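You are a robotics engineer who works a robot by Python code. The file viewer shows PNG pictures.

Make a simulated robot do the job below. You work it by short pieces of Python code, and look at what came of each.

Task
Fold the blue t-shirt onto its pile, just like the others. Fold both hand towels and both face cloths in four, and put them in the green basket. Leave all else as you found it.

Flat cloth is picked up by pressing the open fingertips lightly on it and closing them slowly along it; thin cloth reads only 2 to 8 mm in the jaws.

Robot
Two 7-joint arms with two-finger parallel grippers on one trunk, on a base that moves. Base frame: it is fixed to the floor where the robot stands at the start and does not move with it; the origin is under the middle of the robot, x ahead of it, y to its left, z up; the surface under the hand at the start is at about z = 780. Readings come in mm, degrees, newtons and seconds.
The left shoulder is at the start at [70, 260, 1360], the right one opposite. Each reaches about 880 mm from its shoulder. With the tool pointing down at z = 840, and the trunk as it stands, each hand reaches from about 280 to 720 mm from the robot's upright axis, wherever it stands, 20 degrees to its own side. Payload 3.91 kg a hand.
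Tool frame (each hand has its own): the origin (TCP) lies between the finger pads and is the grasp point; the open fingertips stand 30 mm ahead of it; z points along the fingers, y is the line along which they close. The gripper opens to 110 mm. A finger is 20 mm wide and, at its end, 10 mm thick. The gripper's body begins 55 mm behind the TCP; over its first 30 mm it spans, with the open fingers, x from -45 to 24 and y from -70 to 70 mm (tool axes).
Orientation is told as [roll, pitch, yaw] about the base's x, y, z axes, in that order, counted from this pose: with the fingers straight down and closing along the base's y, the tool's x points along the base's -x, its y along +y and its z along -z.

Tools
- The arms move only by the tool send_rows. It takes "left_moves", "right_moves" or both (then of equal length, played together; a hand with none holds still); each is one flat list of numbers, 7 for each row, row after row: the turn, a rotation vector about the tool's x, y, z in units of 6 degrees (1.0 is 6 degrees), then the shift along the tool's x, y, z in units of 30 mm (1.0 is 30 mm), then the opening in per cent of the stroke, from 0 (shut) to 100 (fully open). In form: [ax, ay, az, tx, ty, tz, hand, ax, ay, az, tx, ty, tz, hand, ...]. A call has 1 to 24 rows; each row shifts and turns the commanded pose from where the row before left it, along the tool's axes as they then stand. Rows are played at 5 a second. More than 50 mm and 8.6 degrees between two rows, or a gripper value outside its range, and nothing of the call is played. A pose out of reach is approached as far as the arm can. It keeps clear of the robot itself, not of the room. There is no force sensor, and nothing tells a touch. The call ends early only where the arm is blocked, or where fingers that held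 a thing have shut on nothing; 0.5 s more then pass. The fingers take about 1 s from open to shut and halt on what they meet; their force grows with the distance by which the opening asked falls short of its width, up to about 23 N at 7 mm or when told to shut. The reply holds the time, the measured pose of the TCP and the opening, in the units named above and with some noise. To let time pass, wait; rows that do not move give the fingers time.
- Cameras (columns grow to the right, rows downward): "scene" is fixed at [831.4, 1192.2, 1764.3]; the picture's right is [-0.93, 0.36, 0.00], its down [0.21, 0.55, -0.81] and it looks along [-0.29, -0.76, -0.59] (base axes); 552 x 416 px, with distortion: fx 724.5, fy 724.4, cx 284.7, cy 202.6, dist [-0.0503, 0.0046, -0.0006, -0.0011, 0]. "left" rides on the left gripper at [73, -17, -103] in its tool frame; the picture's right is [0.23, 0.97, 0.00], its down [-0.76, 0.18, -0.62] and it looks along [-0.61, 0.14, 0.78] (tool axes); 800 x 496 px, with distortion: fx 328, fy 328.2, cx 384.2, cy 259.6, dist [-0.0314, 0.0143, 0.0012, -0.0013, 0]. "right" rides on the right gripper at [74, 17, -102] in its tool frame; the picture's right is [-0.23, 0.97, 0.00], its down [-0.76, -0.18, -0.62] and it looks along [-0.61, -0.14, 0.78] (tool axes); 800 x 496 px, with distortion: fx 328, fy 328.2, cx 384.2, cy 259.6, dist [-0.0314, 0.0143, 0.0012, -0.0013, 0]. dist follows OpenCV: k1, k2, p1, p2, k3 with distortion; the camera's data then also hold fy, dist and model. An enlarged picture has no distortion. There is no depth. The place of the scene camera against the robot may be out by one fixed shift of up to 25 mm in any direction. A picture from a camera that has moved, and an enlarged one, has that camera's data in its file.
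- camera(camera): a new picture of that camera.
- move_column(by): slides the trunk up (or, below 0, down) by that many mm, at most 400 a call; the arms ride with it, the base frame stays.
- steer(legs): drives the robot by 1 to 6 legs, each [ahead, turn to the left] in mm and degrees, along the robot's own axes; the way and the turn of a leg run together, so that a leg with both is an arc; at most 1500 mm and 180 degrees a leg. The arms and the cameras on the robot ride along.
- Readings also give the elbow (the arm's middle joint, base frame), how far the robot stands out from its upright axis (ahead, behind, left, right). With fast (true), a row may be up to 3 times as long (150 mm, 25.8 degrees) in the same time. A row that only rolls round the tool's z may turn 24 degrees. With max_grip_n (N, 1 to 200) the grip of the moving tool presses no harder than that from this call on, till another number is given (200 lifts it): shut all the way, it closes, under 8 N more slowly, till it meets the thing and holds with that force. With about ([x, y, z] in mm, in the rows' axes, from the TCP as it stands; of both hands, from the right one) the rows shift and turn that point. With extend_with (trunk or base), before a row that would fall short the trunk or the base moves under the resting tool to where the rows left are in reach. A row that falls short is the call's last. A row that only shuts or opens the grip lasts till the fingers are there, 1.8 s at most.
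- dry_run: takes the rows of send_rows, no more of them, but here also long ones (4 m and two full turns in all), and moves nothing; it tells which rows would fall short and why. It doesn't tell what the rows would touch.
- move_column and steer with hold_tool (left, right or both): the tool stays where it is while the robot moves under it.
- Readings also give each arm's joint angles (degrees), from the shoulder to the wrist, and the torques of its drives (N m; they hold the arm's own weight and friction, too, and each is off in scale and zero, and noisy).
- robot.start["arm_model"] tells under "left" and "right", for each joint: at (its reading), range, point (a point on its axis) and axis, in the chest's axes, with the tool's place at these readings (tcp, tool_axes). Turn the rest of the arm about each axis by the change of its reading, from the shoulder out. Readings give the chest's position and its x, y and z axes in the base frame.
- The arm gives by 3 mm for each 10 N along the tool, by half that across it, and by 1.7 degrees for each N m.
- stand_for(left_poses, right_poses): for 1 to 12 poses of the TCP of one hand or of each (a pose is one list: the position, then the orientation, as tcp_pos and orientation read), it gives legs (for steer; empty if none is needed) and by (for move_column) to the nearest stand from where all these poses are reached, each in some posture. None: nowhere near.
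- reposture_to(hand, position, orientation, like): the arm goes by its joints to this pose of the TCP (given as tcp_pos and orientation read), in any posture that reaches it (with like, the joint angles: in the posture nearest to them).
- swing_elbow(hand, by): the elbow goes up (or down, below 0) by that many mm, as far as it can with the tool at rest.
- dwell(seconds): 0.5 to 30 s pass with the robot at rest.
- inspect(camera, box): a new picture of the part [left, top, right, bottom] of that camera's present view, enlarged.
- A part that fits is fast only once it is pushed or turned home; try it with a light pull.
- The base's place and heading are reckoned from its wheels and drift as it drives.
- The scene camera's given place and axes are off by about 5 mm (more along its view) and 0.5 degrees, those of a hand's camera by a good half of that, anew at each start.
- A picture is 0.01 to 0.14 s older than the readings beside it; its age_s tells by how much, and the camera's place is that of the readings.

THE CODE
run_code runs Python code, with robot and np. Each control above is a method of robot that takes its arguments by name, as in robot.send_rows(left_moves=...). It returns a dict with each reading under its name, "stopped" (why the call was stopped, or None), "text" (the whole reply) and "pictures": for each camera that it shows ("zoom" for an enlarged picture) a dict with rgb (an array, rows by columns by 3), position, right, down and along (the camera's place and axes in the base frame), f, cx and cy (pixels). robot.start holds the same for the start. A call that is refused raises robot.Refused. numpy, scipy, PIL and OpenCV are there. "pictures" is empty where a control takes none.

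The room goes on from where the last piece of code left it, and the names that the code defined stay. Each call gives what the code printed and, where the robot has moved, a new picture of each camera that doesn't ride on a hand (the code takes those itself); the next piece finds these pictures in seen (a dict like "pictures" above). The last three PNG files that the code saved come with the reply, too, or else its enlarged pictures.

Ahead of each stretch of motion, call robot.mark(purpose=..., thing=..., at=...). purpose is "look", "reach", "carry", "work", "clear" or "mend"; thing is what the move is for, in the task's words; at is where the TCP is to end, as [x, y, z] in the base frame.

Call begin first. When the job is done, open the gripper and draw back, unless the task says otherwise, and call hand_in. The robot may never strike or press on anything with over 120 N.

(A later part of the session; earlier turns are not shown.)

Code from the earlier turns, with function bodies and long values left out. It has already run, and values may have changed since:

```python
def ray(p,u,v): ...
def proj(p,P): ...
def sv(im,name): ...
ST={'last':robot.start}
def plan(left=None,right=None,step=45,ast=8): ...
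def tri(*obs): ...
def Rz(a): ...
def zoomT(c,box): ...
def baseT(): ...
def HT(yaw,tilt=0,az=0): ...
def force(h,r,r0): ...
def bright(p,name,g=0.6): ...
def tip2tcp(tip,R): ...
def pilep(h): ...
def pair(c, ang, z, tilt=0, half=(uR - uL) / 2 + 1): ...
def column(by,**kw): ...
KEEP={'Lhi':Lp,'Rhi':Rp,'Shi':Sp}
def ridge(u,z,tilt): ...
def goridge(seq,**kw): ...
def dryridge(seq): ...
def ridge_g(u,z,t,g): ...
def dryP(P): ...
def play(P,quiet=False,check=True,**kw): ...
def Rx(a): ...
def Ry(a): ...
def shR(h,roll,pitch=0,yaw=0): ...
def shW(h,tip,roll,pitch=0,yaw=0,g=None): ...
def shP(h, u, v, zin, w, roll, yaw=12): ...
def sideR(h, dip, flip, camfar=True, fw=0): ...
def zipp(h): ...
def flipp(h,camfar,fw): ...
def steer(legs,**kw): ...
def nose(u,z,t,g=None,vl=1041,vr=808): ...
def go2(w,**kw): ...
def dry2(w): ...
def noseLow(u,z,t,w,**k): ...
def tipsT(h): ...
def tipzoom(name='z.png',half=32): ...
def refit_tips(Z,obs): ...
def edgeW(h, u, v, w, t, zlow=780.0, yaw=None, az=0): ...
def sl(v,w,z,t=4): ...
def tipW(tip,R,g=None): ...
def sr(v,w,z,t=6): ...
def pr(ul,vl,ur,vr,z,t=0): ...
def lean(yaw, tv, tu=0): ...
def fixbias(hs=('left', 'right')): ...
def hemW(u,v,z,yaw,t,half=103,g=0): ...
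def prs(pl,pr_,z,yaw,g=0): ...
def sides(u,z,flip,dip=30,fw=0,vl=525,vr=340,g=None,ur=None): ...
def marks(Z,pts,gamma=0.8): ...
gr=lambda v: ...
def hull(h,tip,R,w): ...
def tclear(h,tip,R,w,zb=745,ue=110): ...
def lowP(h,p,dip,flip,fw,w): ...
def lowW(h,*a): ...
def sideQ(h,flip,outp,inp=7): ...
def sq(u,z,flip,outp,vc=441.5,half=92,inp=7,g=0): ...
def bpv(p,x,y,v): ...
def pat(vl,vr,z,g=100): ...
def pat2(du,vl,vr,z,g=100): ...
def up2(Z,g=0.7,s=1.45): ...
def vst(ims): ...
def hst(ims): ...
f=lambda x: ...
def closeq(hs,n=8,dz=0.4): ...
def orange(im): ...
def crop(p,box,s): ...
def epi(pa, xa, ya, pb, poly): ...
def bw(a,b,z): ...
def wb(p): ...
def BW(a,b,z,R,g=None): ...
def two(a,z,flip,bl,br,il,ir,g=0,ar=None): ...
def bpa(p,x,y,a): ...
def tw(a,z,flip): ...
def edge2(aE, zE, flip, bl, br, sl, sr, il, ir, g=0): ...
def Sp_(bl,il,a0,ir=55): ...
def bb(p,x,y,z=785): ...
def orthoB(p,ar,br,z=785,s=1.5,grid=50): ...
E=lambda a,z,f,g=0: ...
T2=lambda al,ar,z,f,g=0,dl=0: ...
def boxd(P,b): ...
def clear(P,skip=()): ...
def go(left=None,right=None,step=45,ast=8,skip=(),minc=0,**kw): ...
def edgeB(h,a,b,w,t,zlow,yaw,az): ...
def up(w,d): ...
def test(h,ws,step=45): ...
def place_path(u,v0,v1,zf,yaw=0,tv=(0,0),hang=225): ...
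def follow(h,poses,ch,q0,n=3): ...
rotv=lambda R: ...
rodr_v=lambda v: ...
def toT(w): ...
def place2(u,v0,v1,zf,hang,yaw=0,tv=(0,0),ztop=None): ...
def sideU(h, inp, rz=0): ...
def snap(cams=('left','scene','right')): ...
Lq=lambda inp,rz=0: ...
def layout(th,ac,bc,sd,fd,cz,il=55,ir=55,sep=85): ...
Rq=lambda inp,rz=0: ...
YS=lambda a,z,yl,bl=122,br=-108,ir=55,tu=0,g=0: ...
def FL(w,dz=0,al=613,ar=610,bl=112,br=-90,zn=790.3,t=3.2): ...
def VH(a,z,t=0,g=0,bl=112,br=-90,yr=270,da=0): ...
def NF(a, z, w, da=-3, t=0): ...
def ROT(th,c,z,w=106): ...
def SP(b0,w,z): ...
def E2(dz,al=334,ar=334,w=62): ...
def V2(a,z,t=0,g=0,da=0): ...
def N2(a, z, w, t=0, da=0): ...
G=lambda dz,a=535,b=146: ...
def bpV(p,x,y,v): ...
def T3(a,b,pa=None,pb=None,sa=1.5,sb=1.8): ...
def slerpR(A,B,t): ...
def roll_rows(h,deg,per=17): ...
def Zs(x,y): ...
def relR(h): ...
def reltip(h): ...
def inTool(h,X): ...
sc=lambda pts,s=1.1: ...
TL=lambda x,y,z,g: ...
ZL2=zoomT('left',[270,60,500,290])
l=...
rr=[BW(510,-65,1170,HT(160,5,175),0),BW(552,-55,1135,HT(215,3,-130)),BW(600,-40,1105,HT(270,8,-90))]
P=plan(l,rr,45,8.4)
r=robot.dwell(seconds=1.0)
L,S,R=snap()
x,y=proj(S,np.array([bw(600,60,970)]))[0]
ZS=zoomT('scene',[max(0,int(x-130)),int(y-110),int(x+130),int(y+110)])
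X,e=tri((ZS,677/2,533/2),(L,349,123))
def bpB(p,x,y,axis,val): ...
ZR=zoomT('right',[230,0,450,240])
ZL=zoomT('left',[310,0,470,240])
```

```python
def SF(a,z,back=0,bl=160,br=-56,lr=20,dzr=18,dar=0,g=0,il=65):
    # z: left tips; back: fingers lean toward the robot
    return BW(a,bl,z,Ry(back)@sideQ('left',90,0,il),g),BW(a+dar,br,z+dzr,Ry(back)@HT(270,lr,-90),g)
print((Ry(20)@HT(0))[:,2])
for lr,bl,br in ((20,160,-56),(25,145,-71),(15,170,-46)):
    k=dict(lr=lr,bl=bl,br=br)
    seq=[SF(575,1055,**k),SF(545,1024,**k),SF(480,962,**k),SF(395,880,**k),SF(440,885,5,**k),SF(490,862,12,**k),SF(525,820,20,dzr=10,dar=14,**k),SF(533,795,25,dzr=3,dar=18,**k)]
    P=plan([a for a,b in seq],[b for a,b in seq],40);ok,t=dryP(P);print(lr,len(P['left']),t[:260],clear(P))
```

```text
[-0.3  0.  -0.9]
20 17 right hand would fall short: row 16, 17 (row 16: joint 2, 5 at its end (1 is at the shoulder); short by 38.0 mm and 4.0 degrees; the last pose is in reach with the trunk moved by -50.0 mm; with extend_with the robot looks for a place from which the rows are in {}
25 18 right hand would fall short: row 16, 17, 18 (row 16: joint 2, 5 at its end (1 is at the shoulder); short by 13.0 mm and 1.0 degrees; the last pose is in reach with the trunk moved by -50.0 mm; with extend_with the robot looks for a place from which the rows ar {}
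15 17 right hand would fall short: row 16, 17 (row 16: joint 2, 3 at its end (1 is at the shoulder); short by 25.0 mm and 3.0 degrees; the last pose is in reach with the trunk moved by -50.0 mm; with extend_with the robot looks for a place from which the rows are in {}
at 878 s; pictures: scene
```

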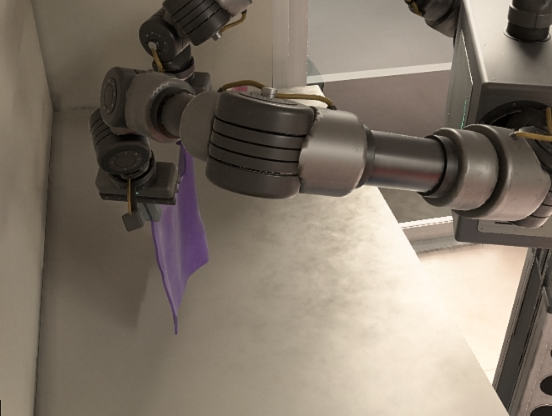

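```python
k=dict(bl=156,br=-60)
seq=[SF(570,1058,lr=22,**k),SF(535,1024,lr=22,**k),SF(470,962,lr=20,**k),SF(385,880,lr=15,**k)]
fin=[SF(430,885,5,lr=12,**k),SF(480,862,12,lr=8,**k),SF(515,820,18,dzr=10,dar=14,lr=3,**k),SF(523,795,22,dzr=3,dar=18,lr=0,**k)]
P=plan([a for a,b in seq+fin],[b for a,b in seq+fin],40);ok,t=dryP(P);print(len(P['left']),t[:260],clear(P))
if ok:
    r=go2(seq[:1],step=30)
    r=robot.dwell(seconds=0.6);ST['last']=r
    L,S,R=snap()
    sv(hst([up2(L,.6,1),up2(R,.6,1)]),'b.png')
    ZS=zoomT('scene',[80,140,320,370]);sv(up2(ZS,0.6,2),'z.png')
```

```text
17 every row is in reach {}
  left [ 618.7  387.4 1084.5] [  -0.   -25.1 -109.7] open 3.1 q [ 111   32 -116   95  -50   27   70] tq [20.3 -2.6  4.5 -3.9  0.7  0.   0.2]
  right [ 543.5  183.9 1102.9] [  -0.3  -21.9 -109.7] open 4.1 q [ 119  -21 -139   64  -74   46 -109] tq [21.8  5.   2.3 -5.9 -0.5  0.2 -0.1]
  t 878.9 base [ 24.  423.9 -19.9] chest z 1265.9 stopped: None
at 883 s; pictures: scene, b.png, z.png
```

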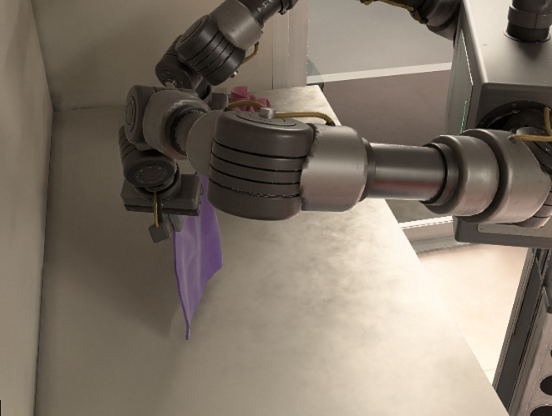

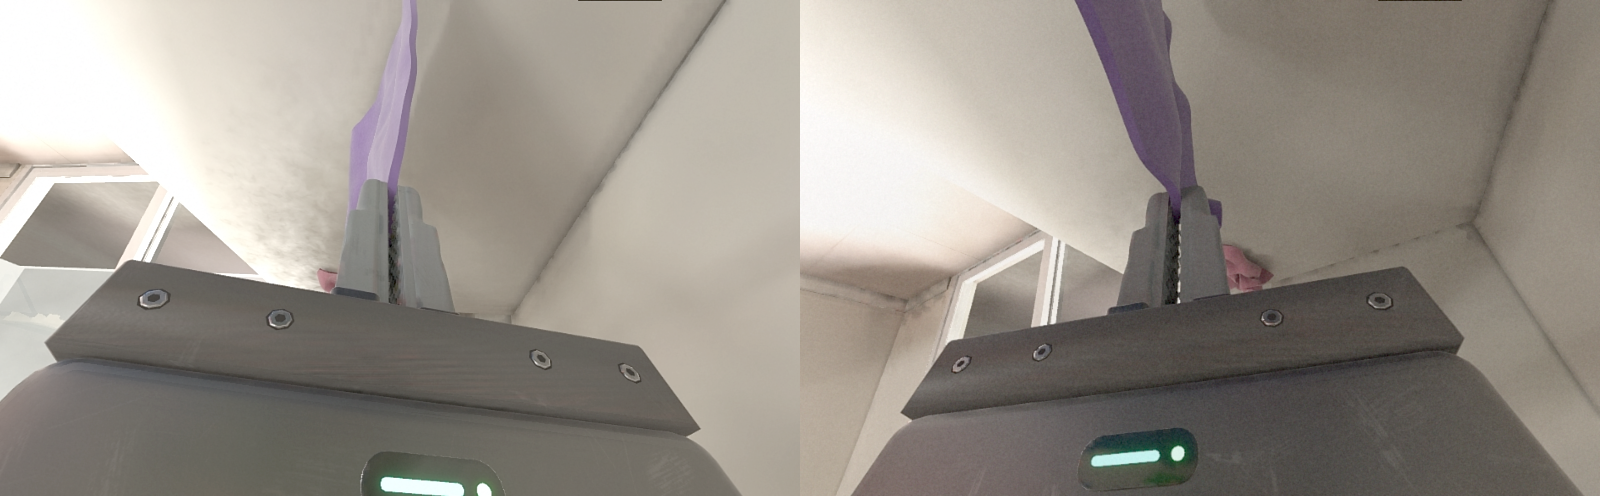

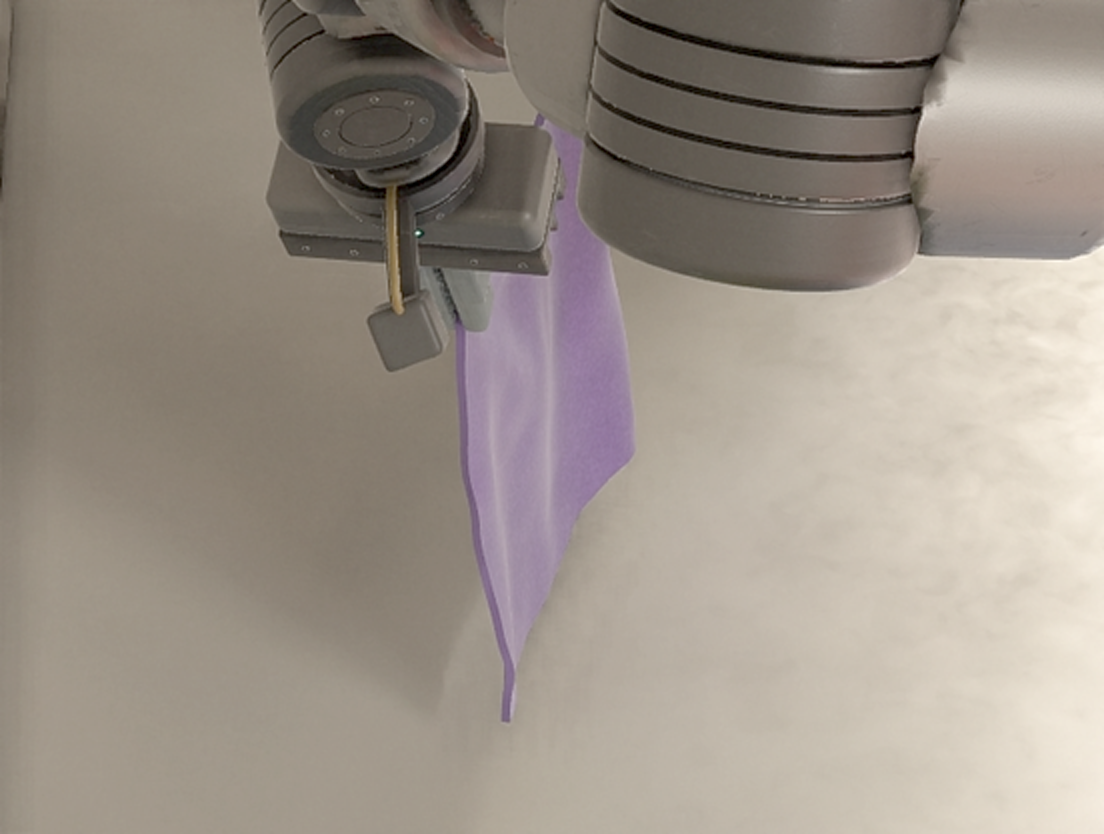

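```python
X,e=tri((ZS,634/2,455/2),(L,353,129));print('P3',wb(X).round(),e, 'C',[bpB(ZS,506/2,722/2,1,b) for b in (160,175)])
r=go2(seq[1:],step=32)
L,S,R=snap()
sv(hst([up2(L,.6,1),up2(R,.6,1)]),'b.png')
ZS=zoomT('scene',[140,200,360,380]);sv(up2(ZS,0.6,2),'z.png')
```

```text
P3 [544. -41. 805.] [0.3, 0.3] C [array([572., 160., 798.]), array([567., 175., 815.])]
  left [444.1 450.4 906.8] [   0.1  -25.1 -109.7] open 3.1 q [  92   41 -123  127  -37  -12   74] tq [15.3  0.7  3.7  0.7  0.7 -0.1  0.2]
  right [366.7 243.7 926.1] [  -0.5  -15.1 -109.7] open 4.1 q [ 102  -11 -124  110  -66    7  -64] tq [18.7  2.1  5.8 -1.2 -0.3  0.4 -0. ]
  t 885.4 base [ 24.  423.9 -19.9] chest z 1265.6 stopped: None
at 886 s; pictures: scene, b.png, z.png
```

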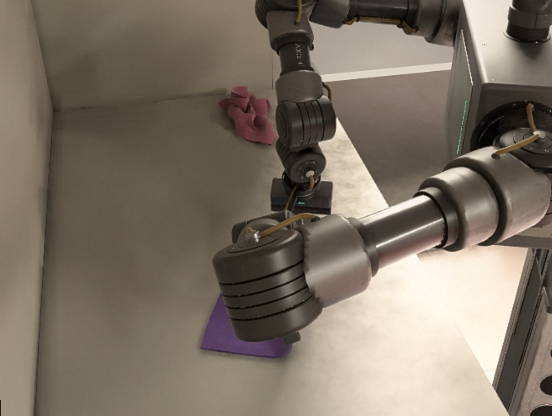

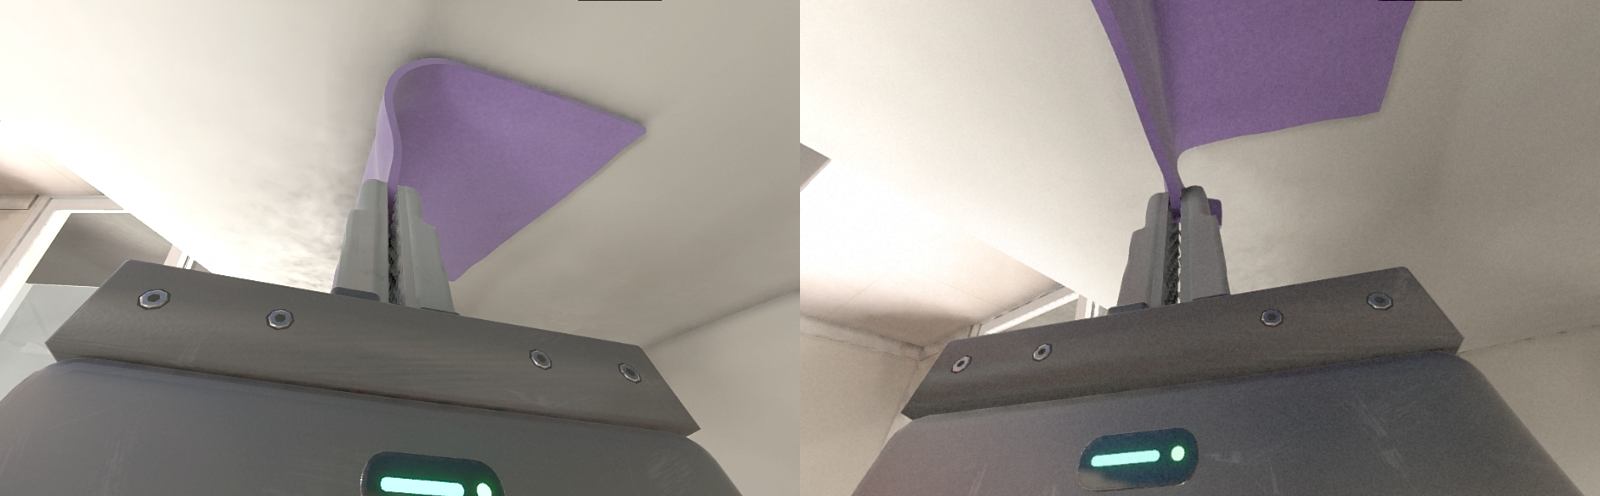

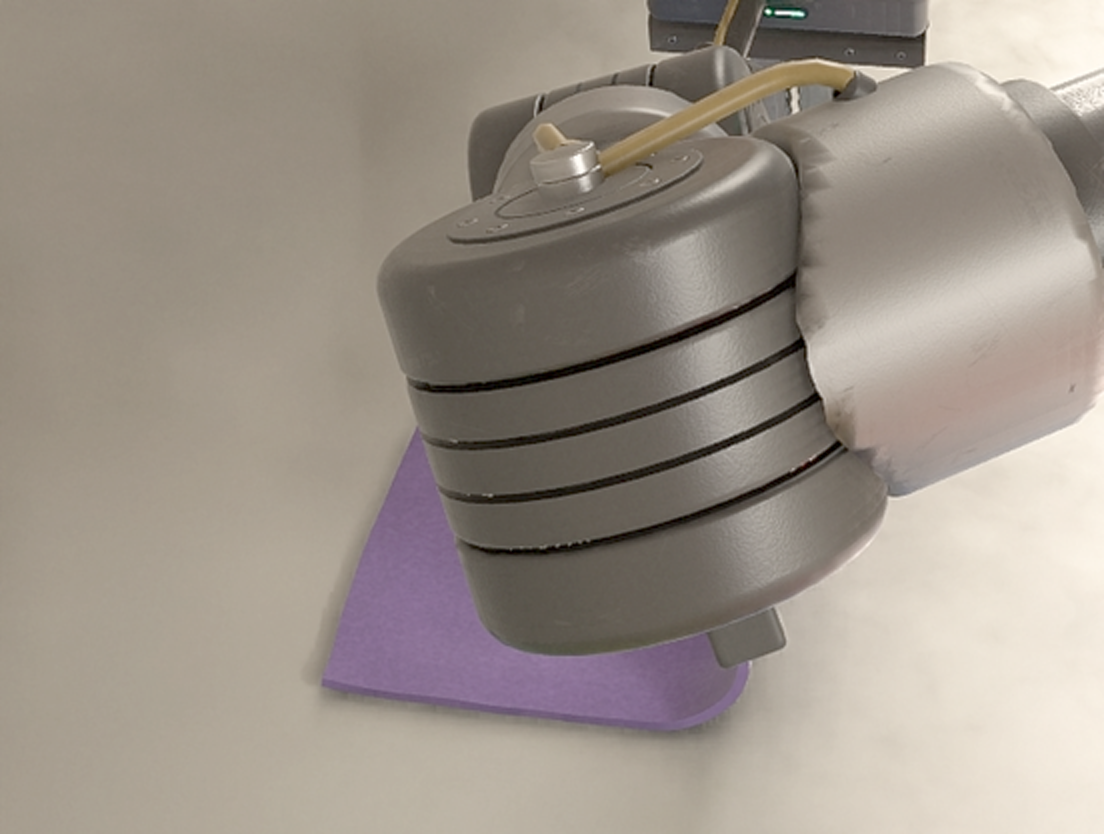

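```python
print('C',bb(L,645,131,784.5),bb(ZS,323/2,682/2,784.5),'P3',bb(L,455,281,784.5),bb(R,580,110,784.5),'mid',bb(L,540,211,784.5),bb(R,614,0,784.5))
print('side L',bb(L,450,66,784.5),'side R',bb(R,400,147,784.5))
print('P2',[bpB(R,422,222,2,z) for z in (900,890,880)])
ZR=zoomT('right',[330,120,470,260]);sv(up2(ZR,.55,1.3),'b.png')
```

```text
C [548. 161. 784.] [547. 163. 784.] P3 [ 532. -110.  784.] [ 532. -111.  784.] mid [539.  64. 784.] [535. -43. 784.]
side L [412. 166. 784.] side R [ 396. -110.  784.]
P2 [array([404., -73., 900.]), array([404., -84., 890.]), array([404., -95., 880.])]
at 886 s; pictures: b.png
```

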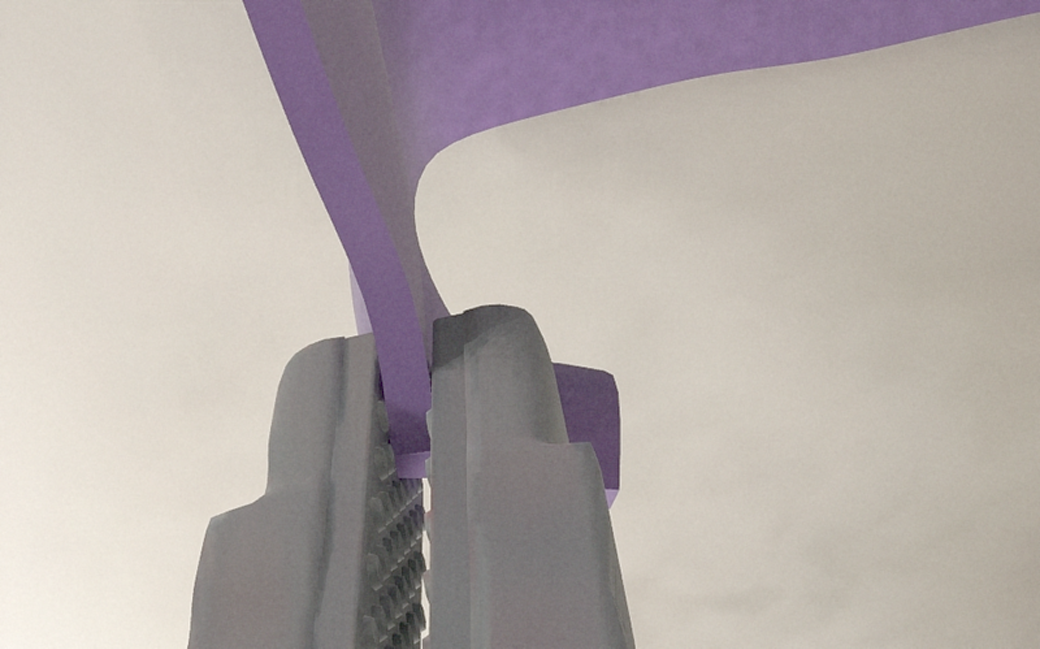

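```python
k=dict(bl=152,br=-64)
fin=[SF(430,884,5,lr=12,dzr=16,dar=-2,**k),SF(478,860,12,lr=8,dzr=13,**k),SF(507,826,18,dzr=6,dar=3,lr=4,**k),SF(517,798,22,dzr=-4,dar=7,lr=2,**k)]
r=go2(fin,step=28)
L,S,R=snap()
sv(hst([up2(L,.6,1),up2(R,.6,1)]),'b.png')
ZS=zoomT('scene',[160,220,340,370]);sv(up2(ZS,0.6,2),'z.png')
```

```text
left [575.8 398.7 823.1] [ -23.9  -23.2 -100. ] open 3.1 q [  82   20 -126   67  -41   39   61] tq [21.8  1.4  3.2 -1.9  0.2  0.2  0.3]
  right [503.9 182.2 822.8] [ -22.4   -1.9 -108.9] open 4.8 q [  80  -15 -142   38  -63   49 -122] tq [21.6 -1.6  3.  -3.5  0.5 -0.  -0. ]
  t 888.7 base [ 24.  423.9 -19.9] chest z 1266.7 stopped: None
at 889 s; pictures: scene, b.png, z.png
```

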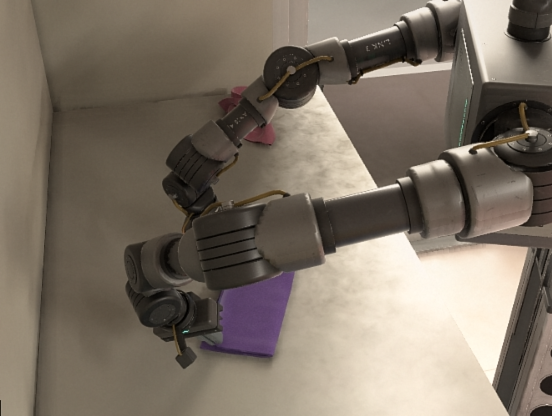

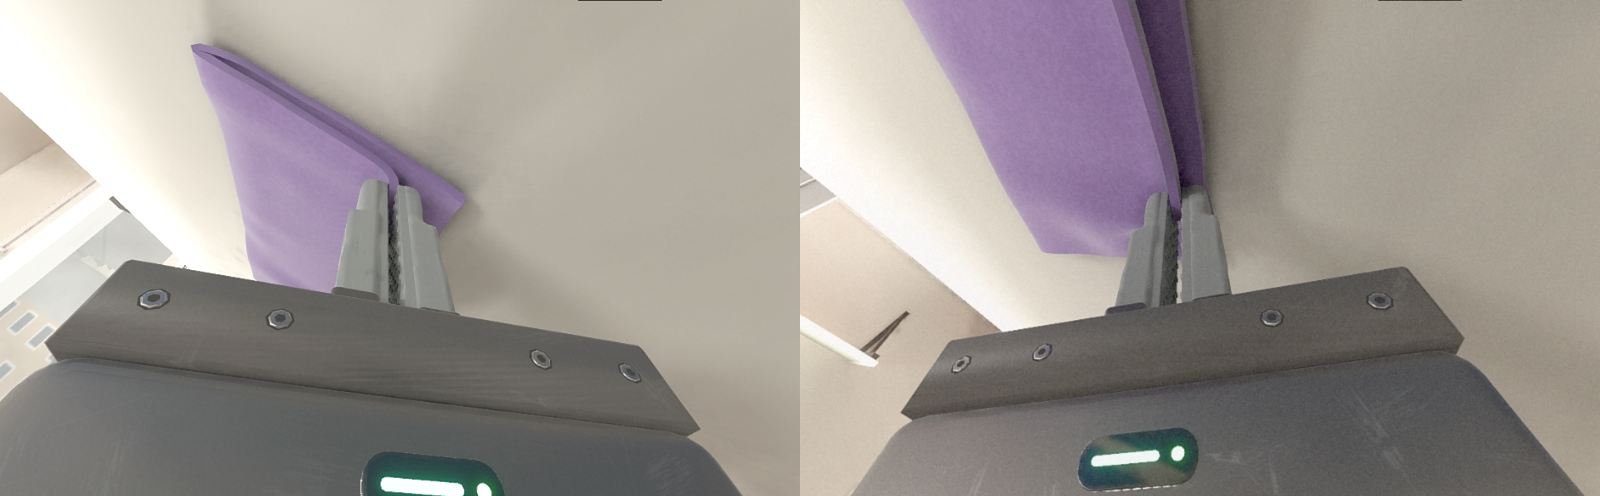

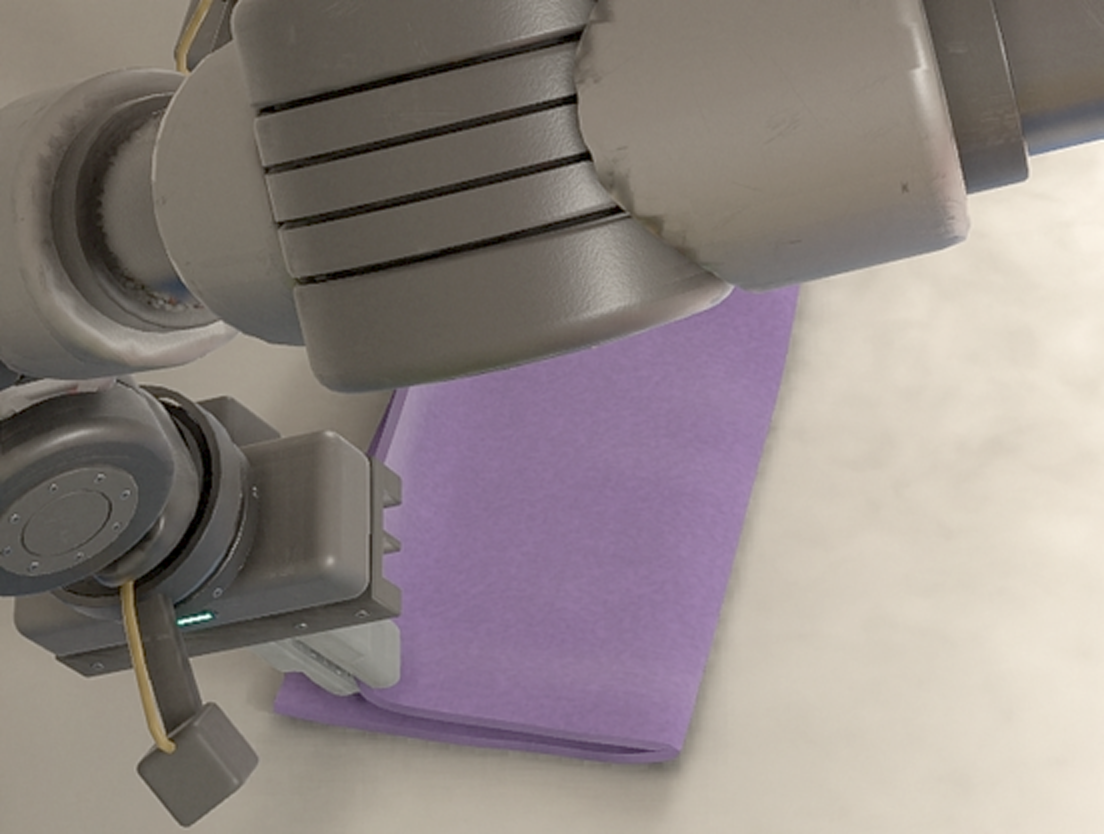

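```python
rel=[SF(525,801,15,dzr=-4,dar=7,lr=2,g=18,**k),SF(535,802,7,dzr=-4,dar=7,lr=1,g=36,**k),SF(543,804,2,dzr=-4,dar=7,lr=0,g=50,il=68,**k),SF(543,835,0,dzr=-2,dar=5,lr=0,g=54,il=75,**k)]
robot.mark(purpose='clear',thing='purple face cloth',at=rel[-1][0][0].tolist())
r=go2(rel,step=32)
L,S,R=snap()
sv(hst([orthoB(L,(370,600),(-150,210),789,2.1),orthoB(R,(370,600),(-150,210),789,2.1)]),'b.png')
ZS=zoomT('scene',[160,220,340,370]);sv(up2(ZS,0.6,2),'z.png')
```

```text
left [589.8 388.4 862.8] [   0.3  -15.2 -109.6] open 59.8 q [  90   24 -125   89  -41    7   67] tq [20.4 -0.4  4.  -2.   0.6 -0.2  0.2]
  right [516.  177.9 861.4] [  -0.3    0.  -109.6] open 57.8 q [  88    2 -120   75  -60    6 -105] tq [24.  -0.7  7.4 -1.8  0.2  0.1 -0.1]
  t 891.3 base [ 24.  423.9 -19.9] chest z 1268.0 stopped: None
at 891 s; pictures: scene, b.png, z.png
```

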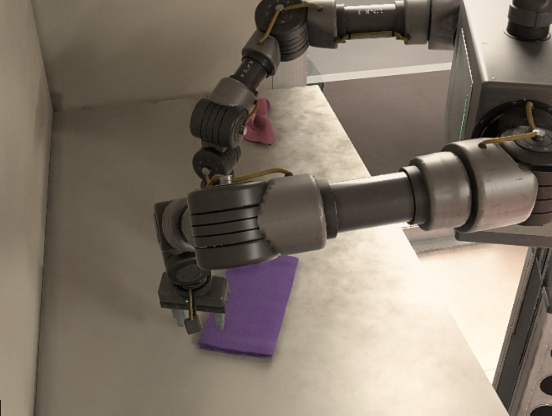

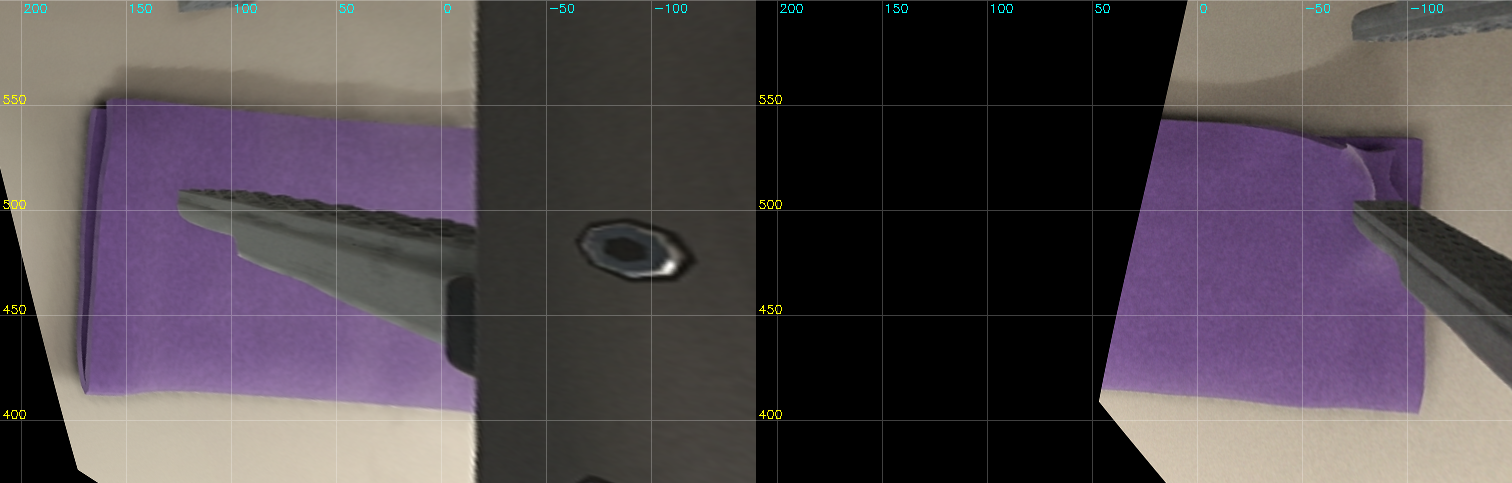

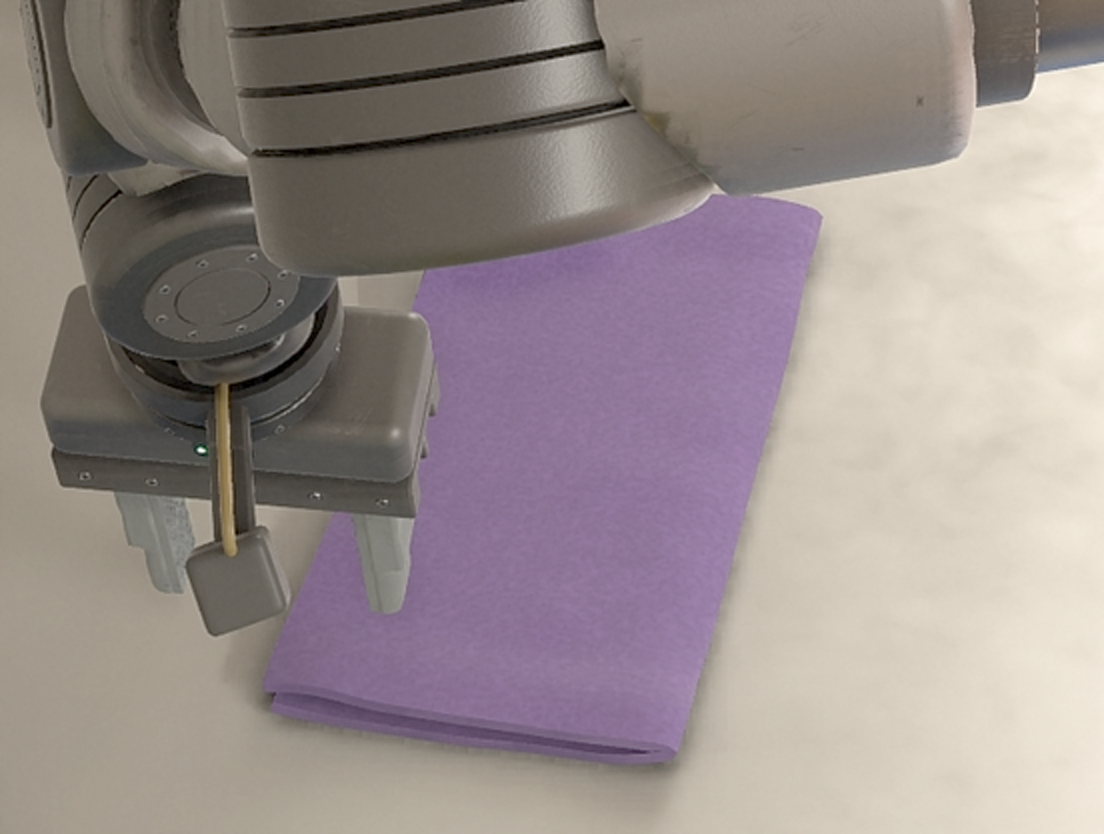

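```python
ZR=zoomT('right',[270,130,450,280]);sv(up2(ZR,.55,1.4),'b.png')
```

```text
at 891 s; pictures: b.png
```

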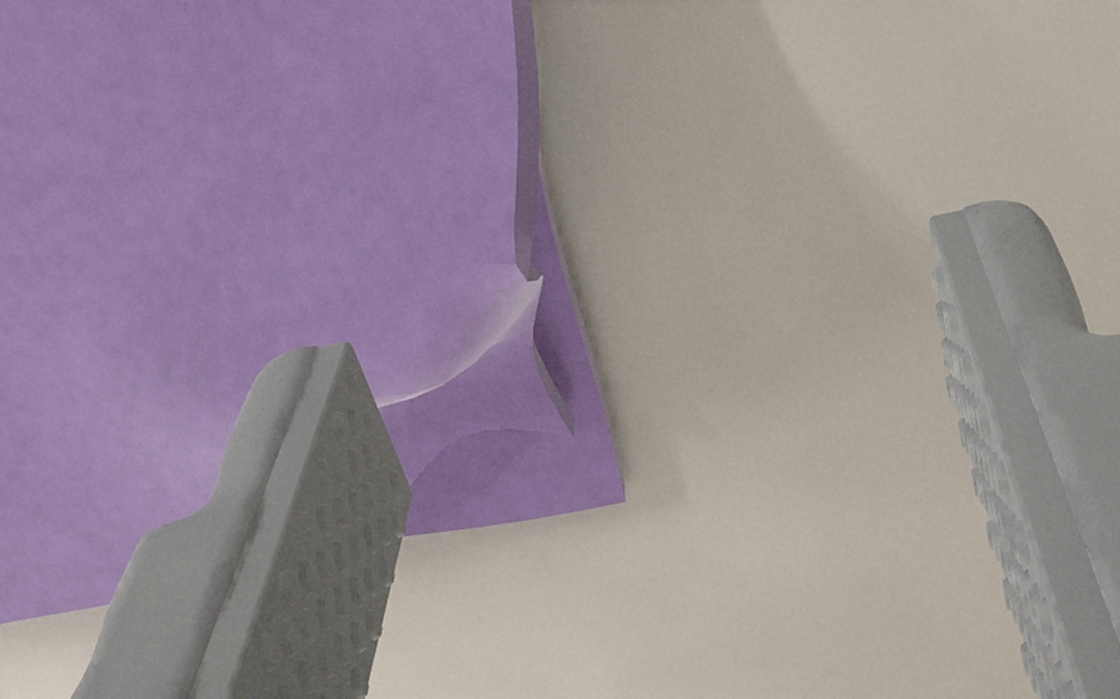

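```python
G2=lambda dz,a=481,b=175: up(edgeB('left',a,b,60,6,779.5,-183,-93),dz)
l=[BW(520,150,850,HT(-125,8,-90),54),G2(45),G2(35)]
rr=[BW(540,-200,890,HT(230),50),BW(505,-400,905,HT(180),45),BW(470,-545,890,HT(140),45)]
P=plan(l,rr,45,8.4);print(len(P['left']),dryP(P))
robot.mark(purpose='reach',thing='purple face cloth',at=G2(0)[0].tolist())
r=go(l,rr,ast=8.4)
L,S,R=snap()
sv(orthoB(L,(370,600),(-150,210),787,3),'b.png')
bright(R,'r.png',0.8)
ZSp=zoomT('scene',[210,78,290,152]);sv(up2(ZSp,0.65,2),'z.png')
```

```text
17 (True, 'every row is in reach')
  left [525.7 399.1 847.8] [  6.1  -0.  157.1] open 59.8 q [  89   20 -124  100  -51   -5  -15] tq [19.8  0.8  4.  -0.9  0.2 -0.2  0.2]
  right [ 280.6 -249.2  919.3] [ -0.1  -0.3 120.3] open 48.6 q [  92   65 -111   87  -71    2  -29] tq [16.7 -0.8  7.5 -1.1  0.1  0.  -0.1]
  t 895.4 base [ 24.  423.9 -19.9] chest z 1264.6 stopped: None
at 895 s; pictures: scene, b.png, r.png, z.png
```

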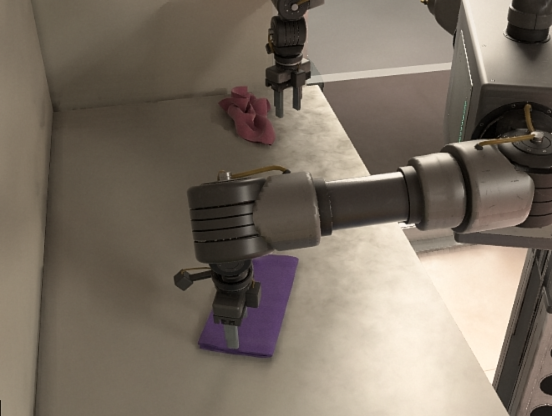

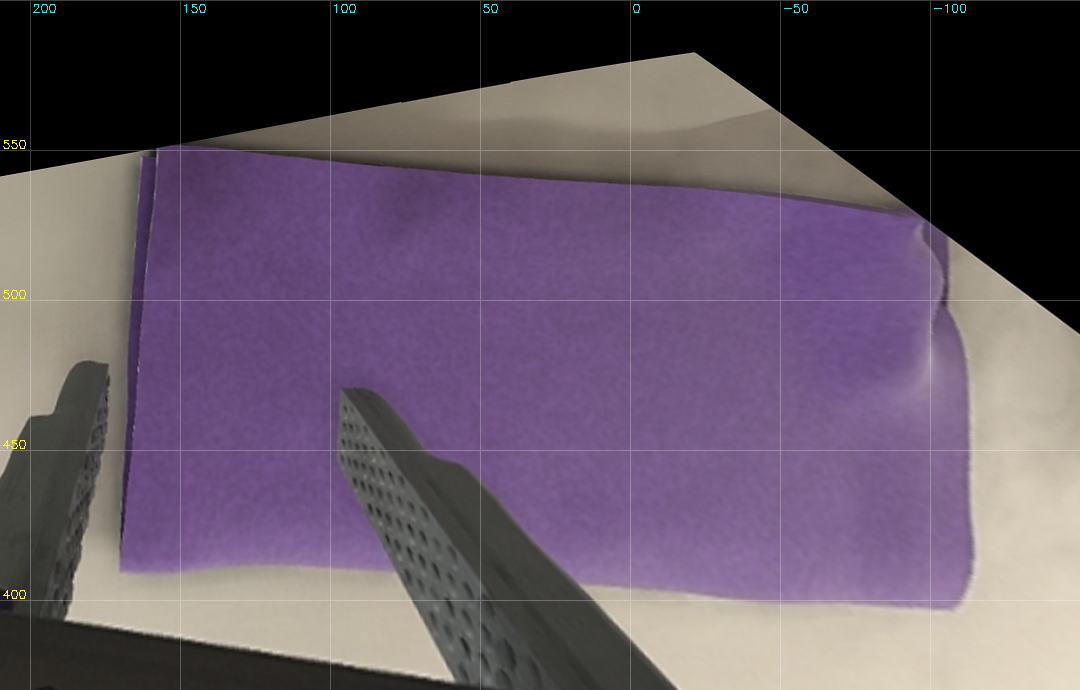

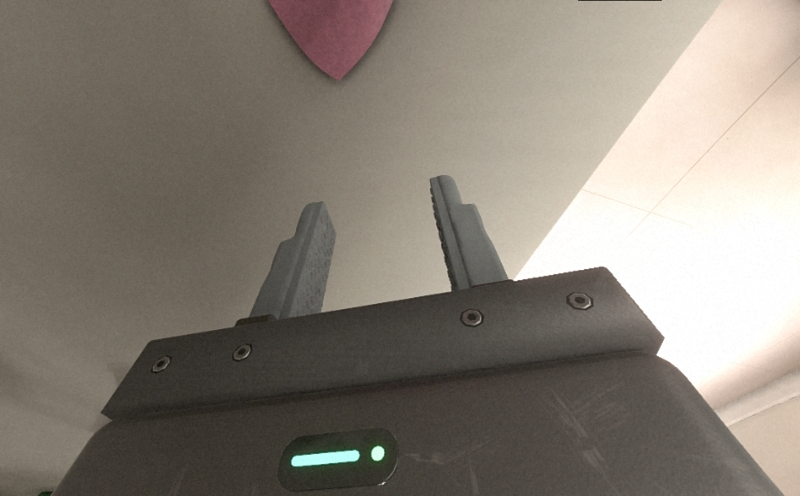

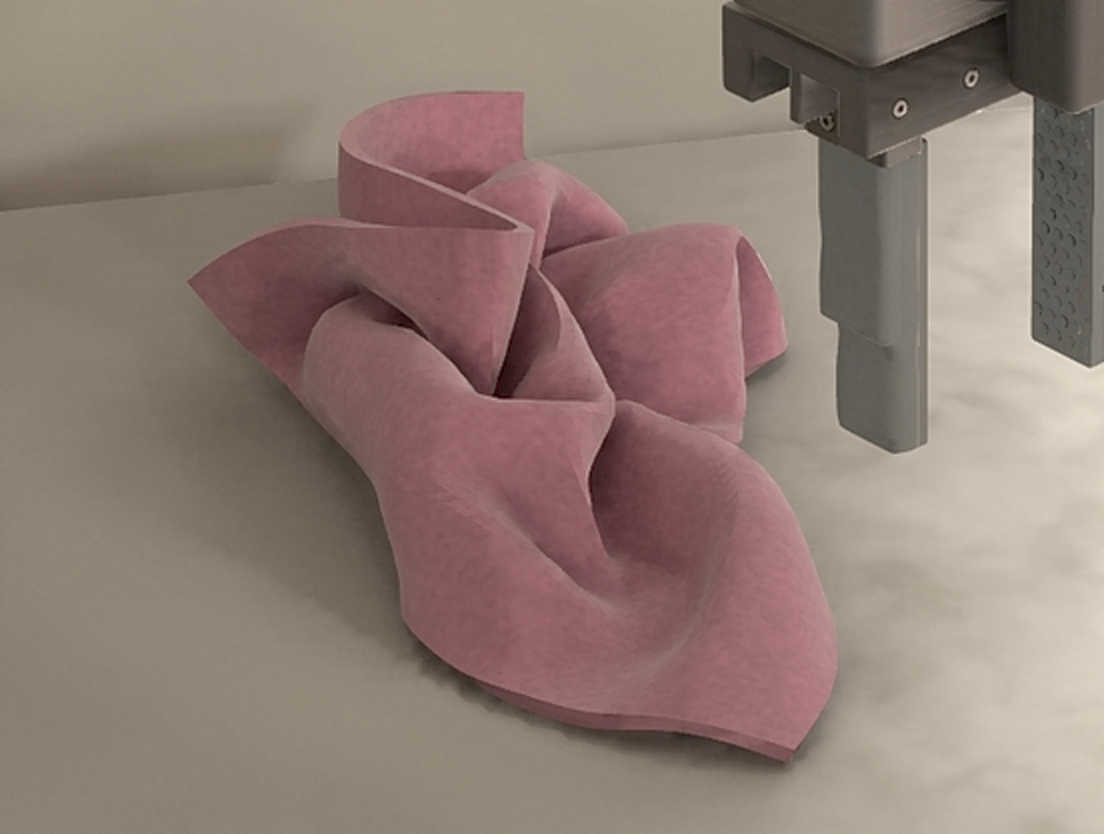

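```python
KEEP['ZSp']=ZSp;KEEP['Rpi']=R
r0=ST['last']
r=go([G2(10,479,173),G2(0,479,173),G2(0,479,173)],step=20,quiet=True)
print(force('left',r,r0).round(1))
r=closeq(('left',),8,2.0)
L,S=snap(('left','scene'))
ZS=zoomT('scene',[160,220,340,385]);sv(up2(ZS,0.6,2),'z.png');sv(up2(L,.6,1.3),'b.png')
```

```text
[-0.4 -2.  -4.7]
  left [522.4 396.8 817.5] [  6.2   0.3 157.2] open 11.9 q [  86   19 -124   97  -49   -7  -17] tq [17.4  0.6  1.8 -1.7 -0.2 -0.4  0.2]
  right [ 279.3 -249.6  919.1] [ -0.1  -0.2 120.4] open 48.6 q [  92   65 -111   86  -71    2  -29] tq [16.  -0.9  7.9 -1.2  0.2  0.2  0. ]
  t 900.1 base [ 24.  423.9 -19.9] chest z 1264.7 stopped: None
  err left [-0.7 -1.8  2. ]
at 900 s; pictures: scene, z.png, b.png
```

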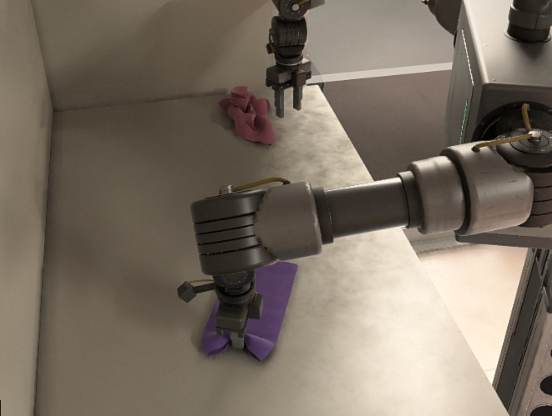

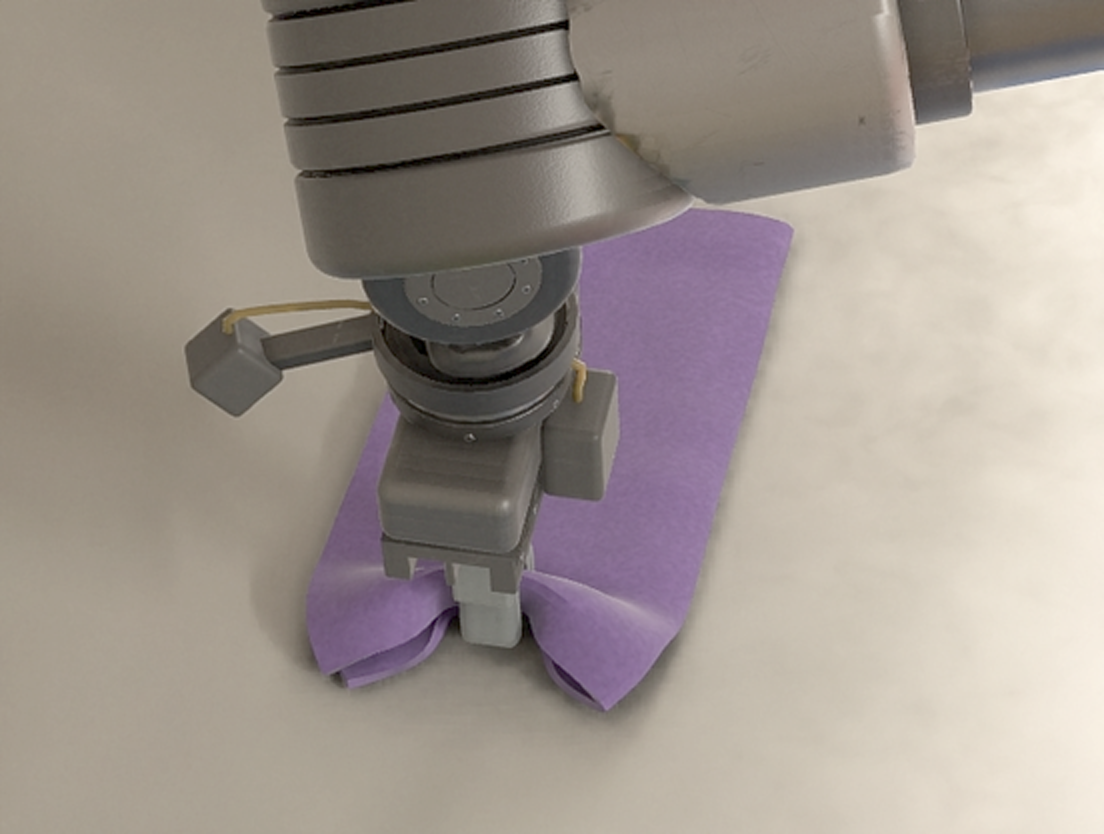

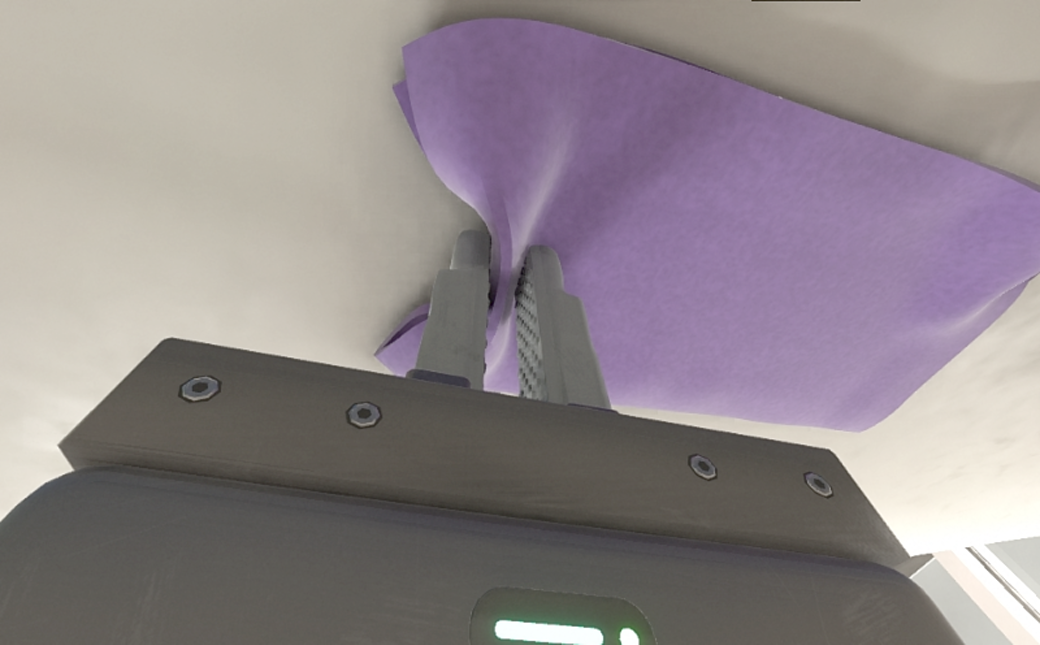

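```python
def F2(b,z,t,g=0,a0=477.5,b0=143,sk=0.05): return BW(a0+sk*(b-b0),b,z,HT(-183,t,87),g)
arc=[F2(160,795,-6),F2(245,803,-6),F2(228,845,-3),F2(188,872,2),F2(148,878,7),F2(112,864,12)]
end=[F2(84,830,17),F2(76,806,18)]
print(test('left',arc+end,32))
robot.mark(purpose='work',thing='purple face cloth',at=end[-1][0].tolist())
r=go(arc,step=32)
L,S=snap(('left','scene'))
ZS=zoomT('scene',[150,240,330,400]);sv(up2(ZS,0.6,2),'z.png');sv(hst([up2(L,.6,1),orthoB(L,(370,600),(-30,240),787,2.5)]),'b.png')
```

```text
ok
  left [507.5 360.3 892.5] [-11.9   0.  157.4] open 8.5 q [  94    2 -123   96  -69    1    0] tq [19.6  1.1  3.6 -1.7 -0.5 -0.3  0.2]
  right [ 280.3 -249.4  918.9] [  0.   -0.2 120.4] open 48.6 q [  92   65 -111   86  -71    2  -29] tq [16.3 -0.8  8.2 -1.2  0.2  0.2  0.1]
  t 903.0 base [ 24.  423.9 -19.9] chest z 1267.4 stopped: None
at 903 s; pictures: scene, z.png, b.png
```

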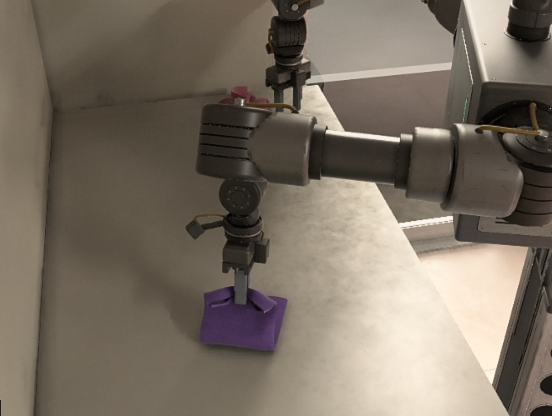

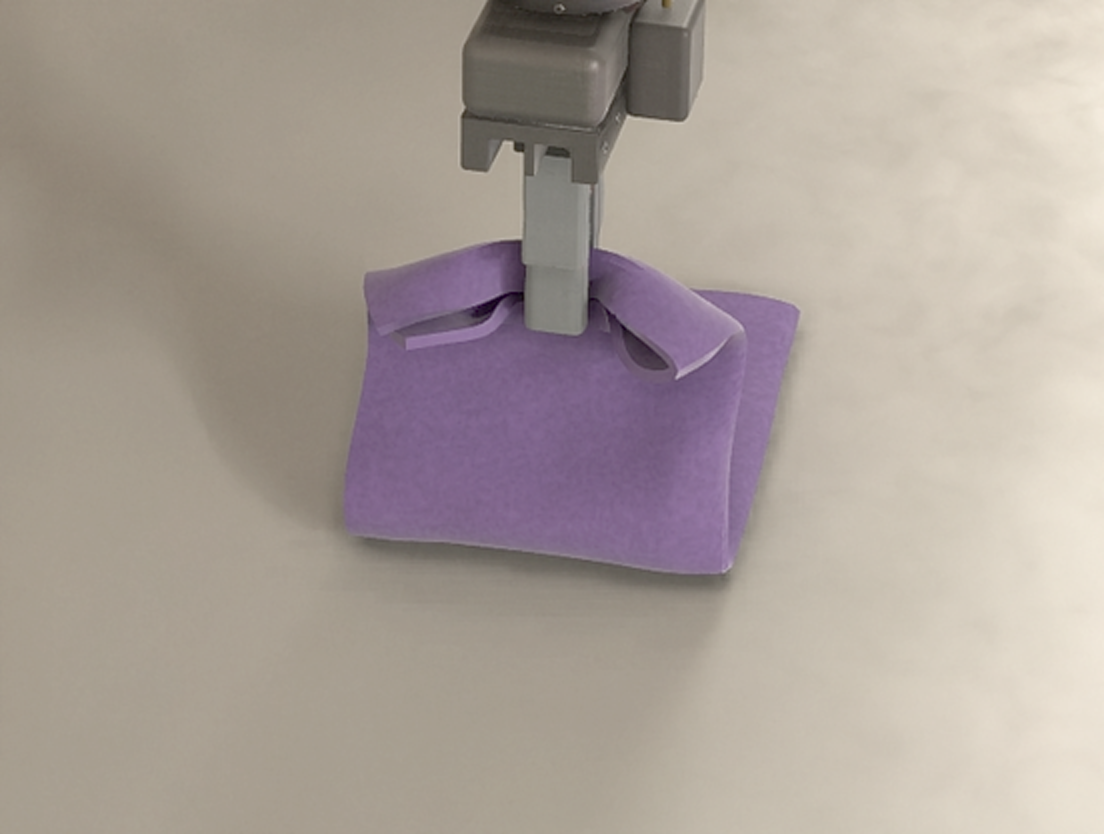

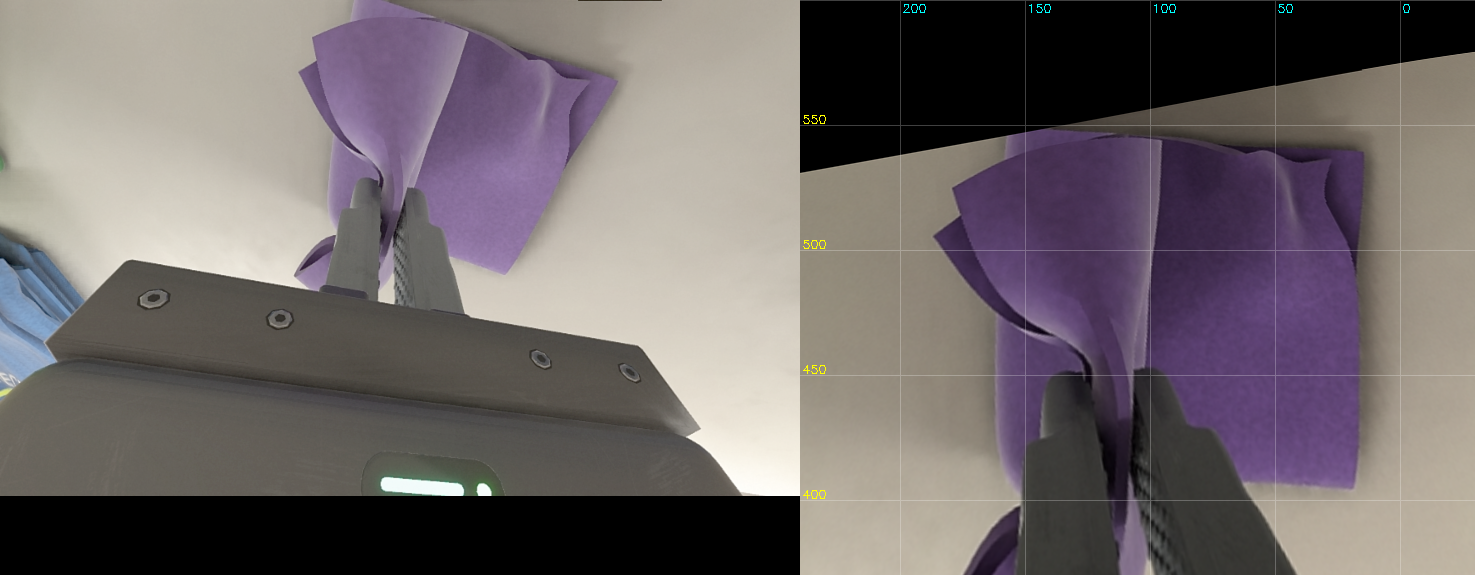

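```python
def N3(b,z,w,t=0,a=474):   # fold-side finger's inner tip edge at (b,z)
    c=np.cos(np.radians(t));s=np.sin(np.radians(t))
    return BW(a-0.05*w/2,b-w/2*c,z-w/2*s,HT(-183,t,87),w/1.1)
ws=[F2(84,836,16),F2(75,815,18),F2(75,806,18),N3(80,808,22,14),N3(80,808,42,6),N3(80,808,62,2),N3(80,808,76,0)]
print(test('left',ws,25))
r=go(ws,step=25)
L,S=snap(('left','scene'))
ZS=zoomT('scene',[150,240,330,400]);sv(up2(ZS,0.6,2),'z.png');sv(hst([up2(L,.6,1),orthoB(L,(370,600),(-30,240),797,2.5)]),'b.png')
```

```text
ok
  left [482.7 302.1 836.8] [ -0.2   0.2 157.3] open 76.5 q [  86    1 -121   89  -59   -3   -5] tq [19.6  0.1  3.5 -1.1  0.  -0.3  0.2]
  right [ 280.2 -249.6  918.8] [ -0.1  -0.2 120.4] open 48.6 q [  92   65 -111   86  -71    2  -29] tq [16.2 -1.1  7.9 -1.5  0.1  0.1 -0.1]
  t 905.7 base [ 24.  423.9 -19.9] chest z 1267.4 stopped: None
at 906 s; pictures: scene, z.png, b.png
```

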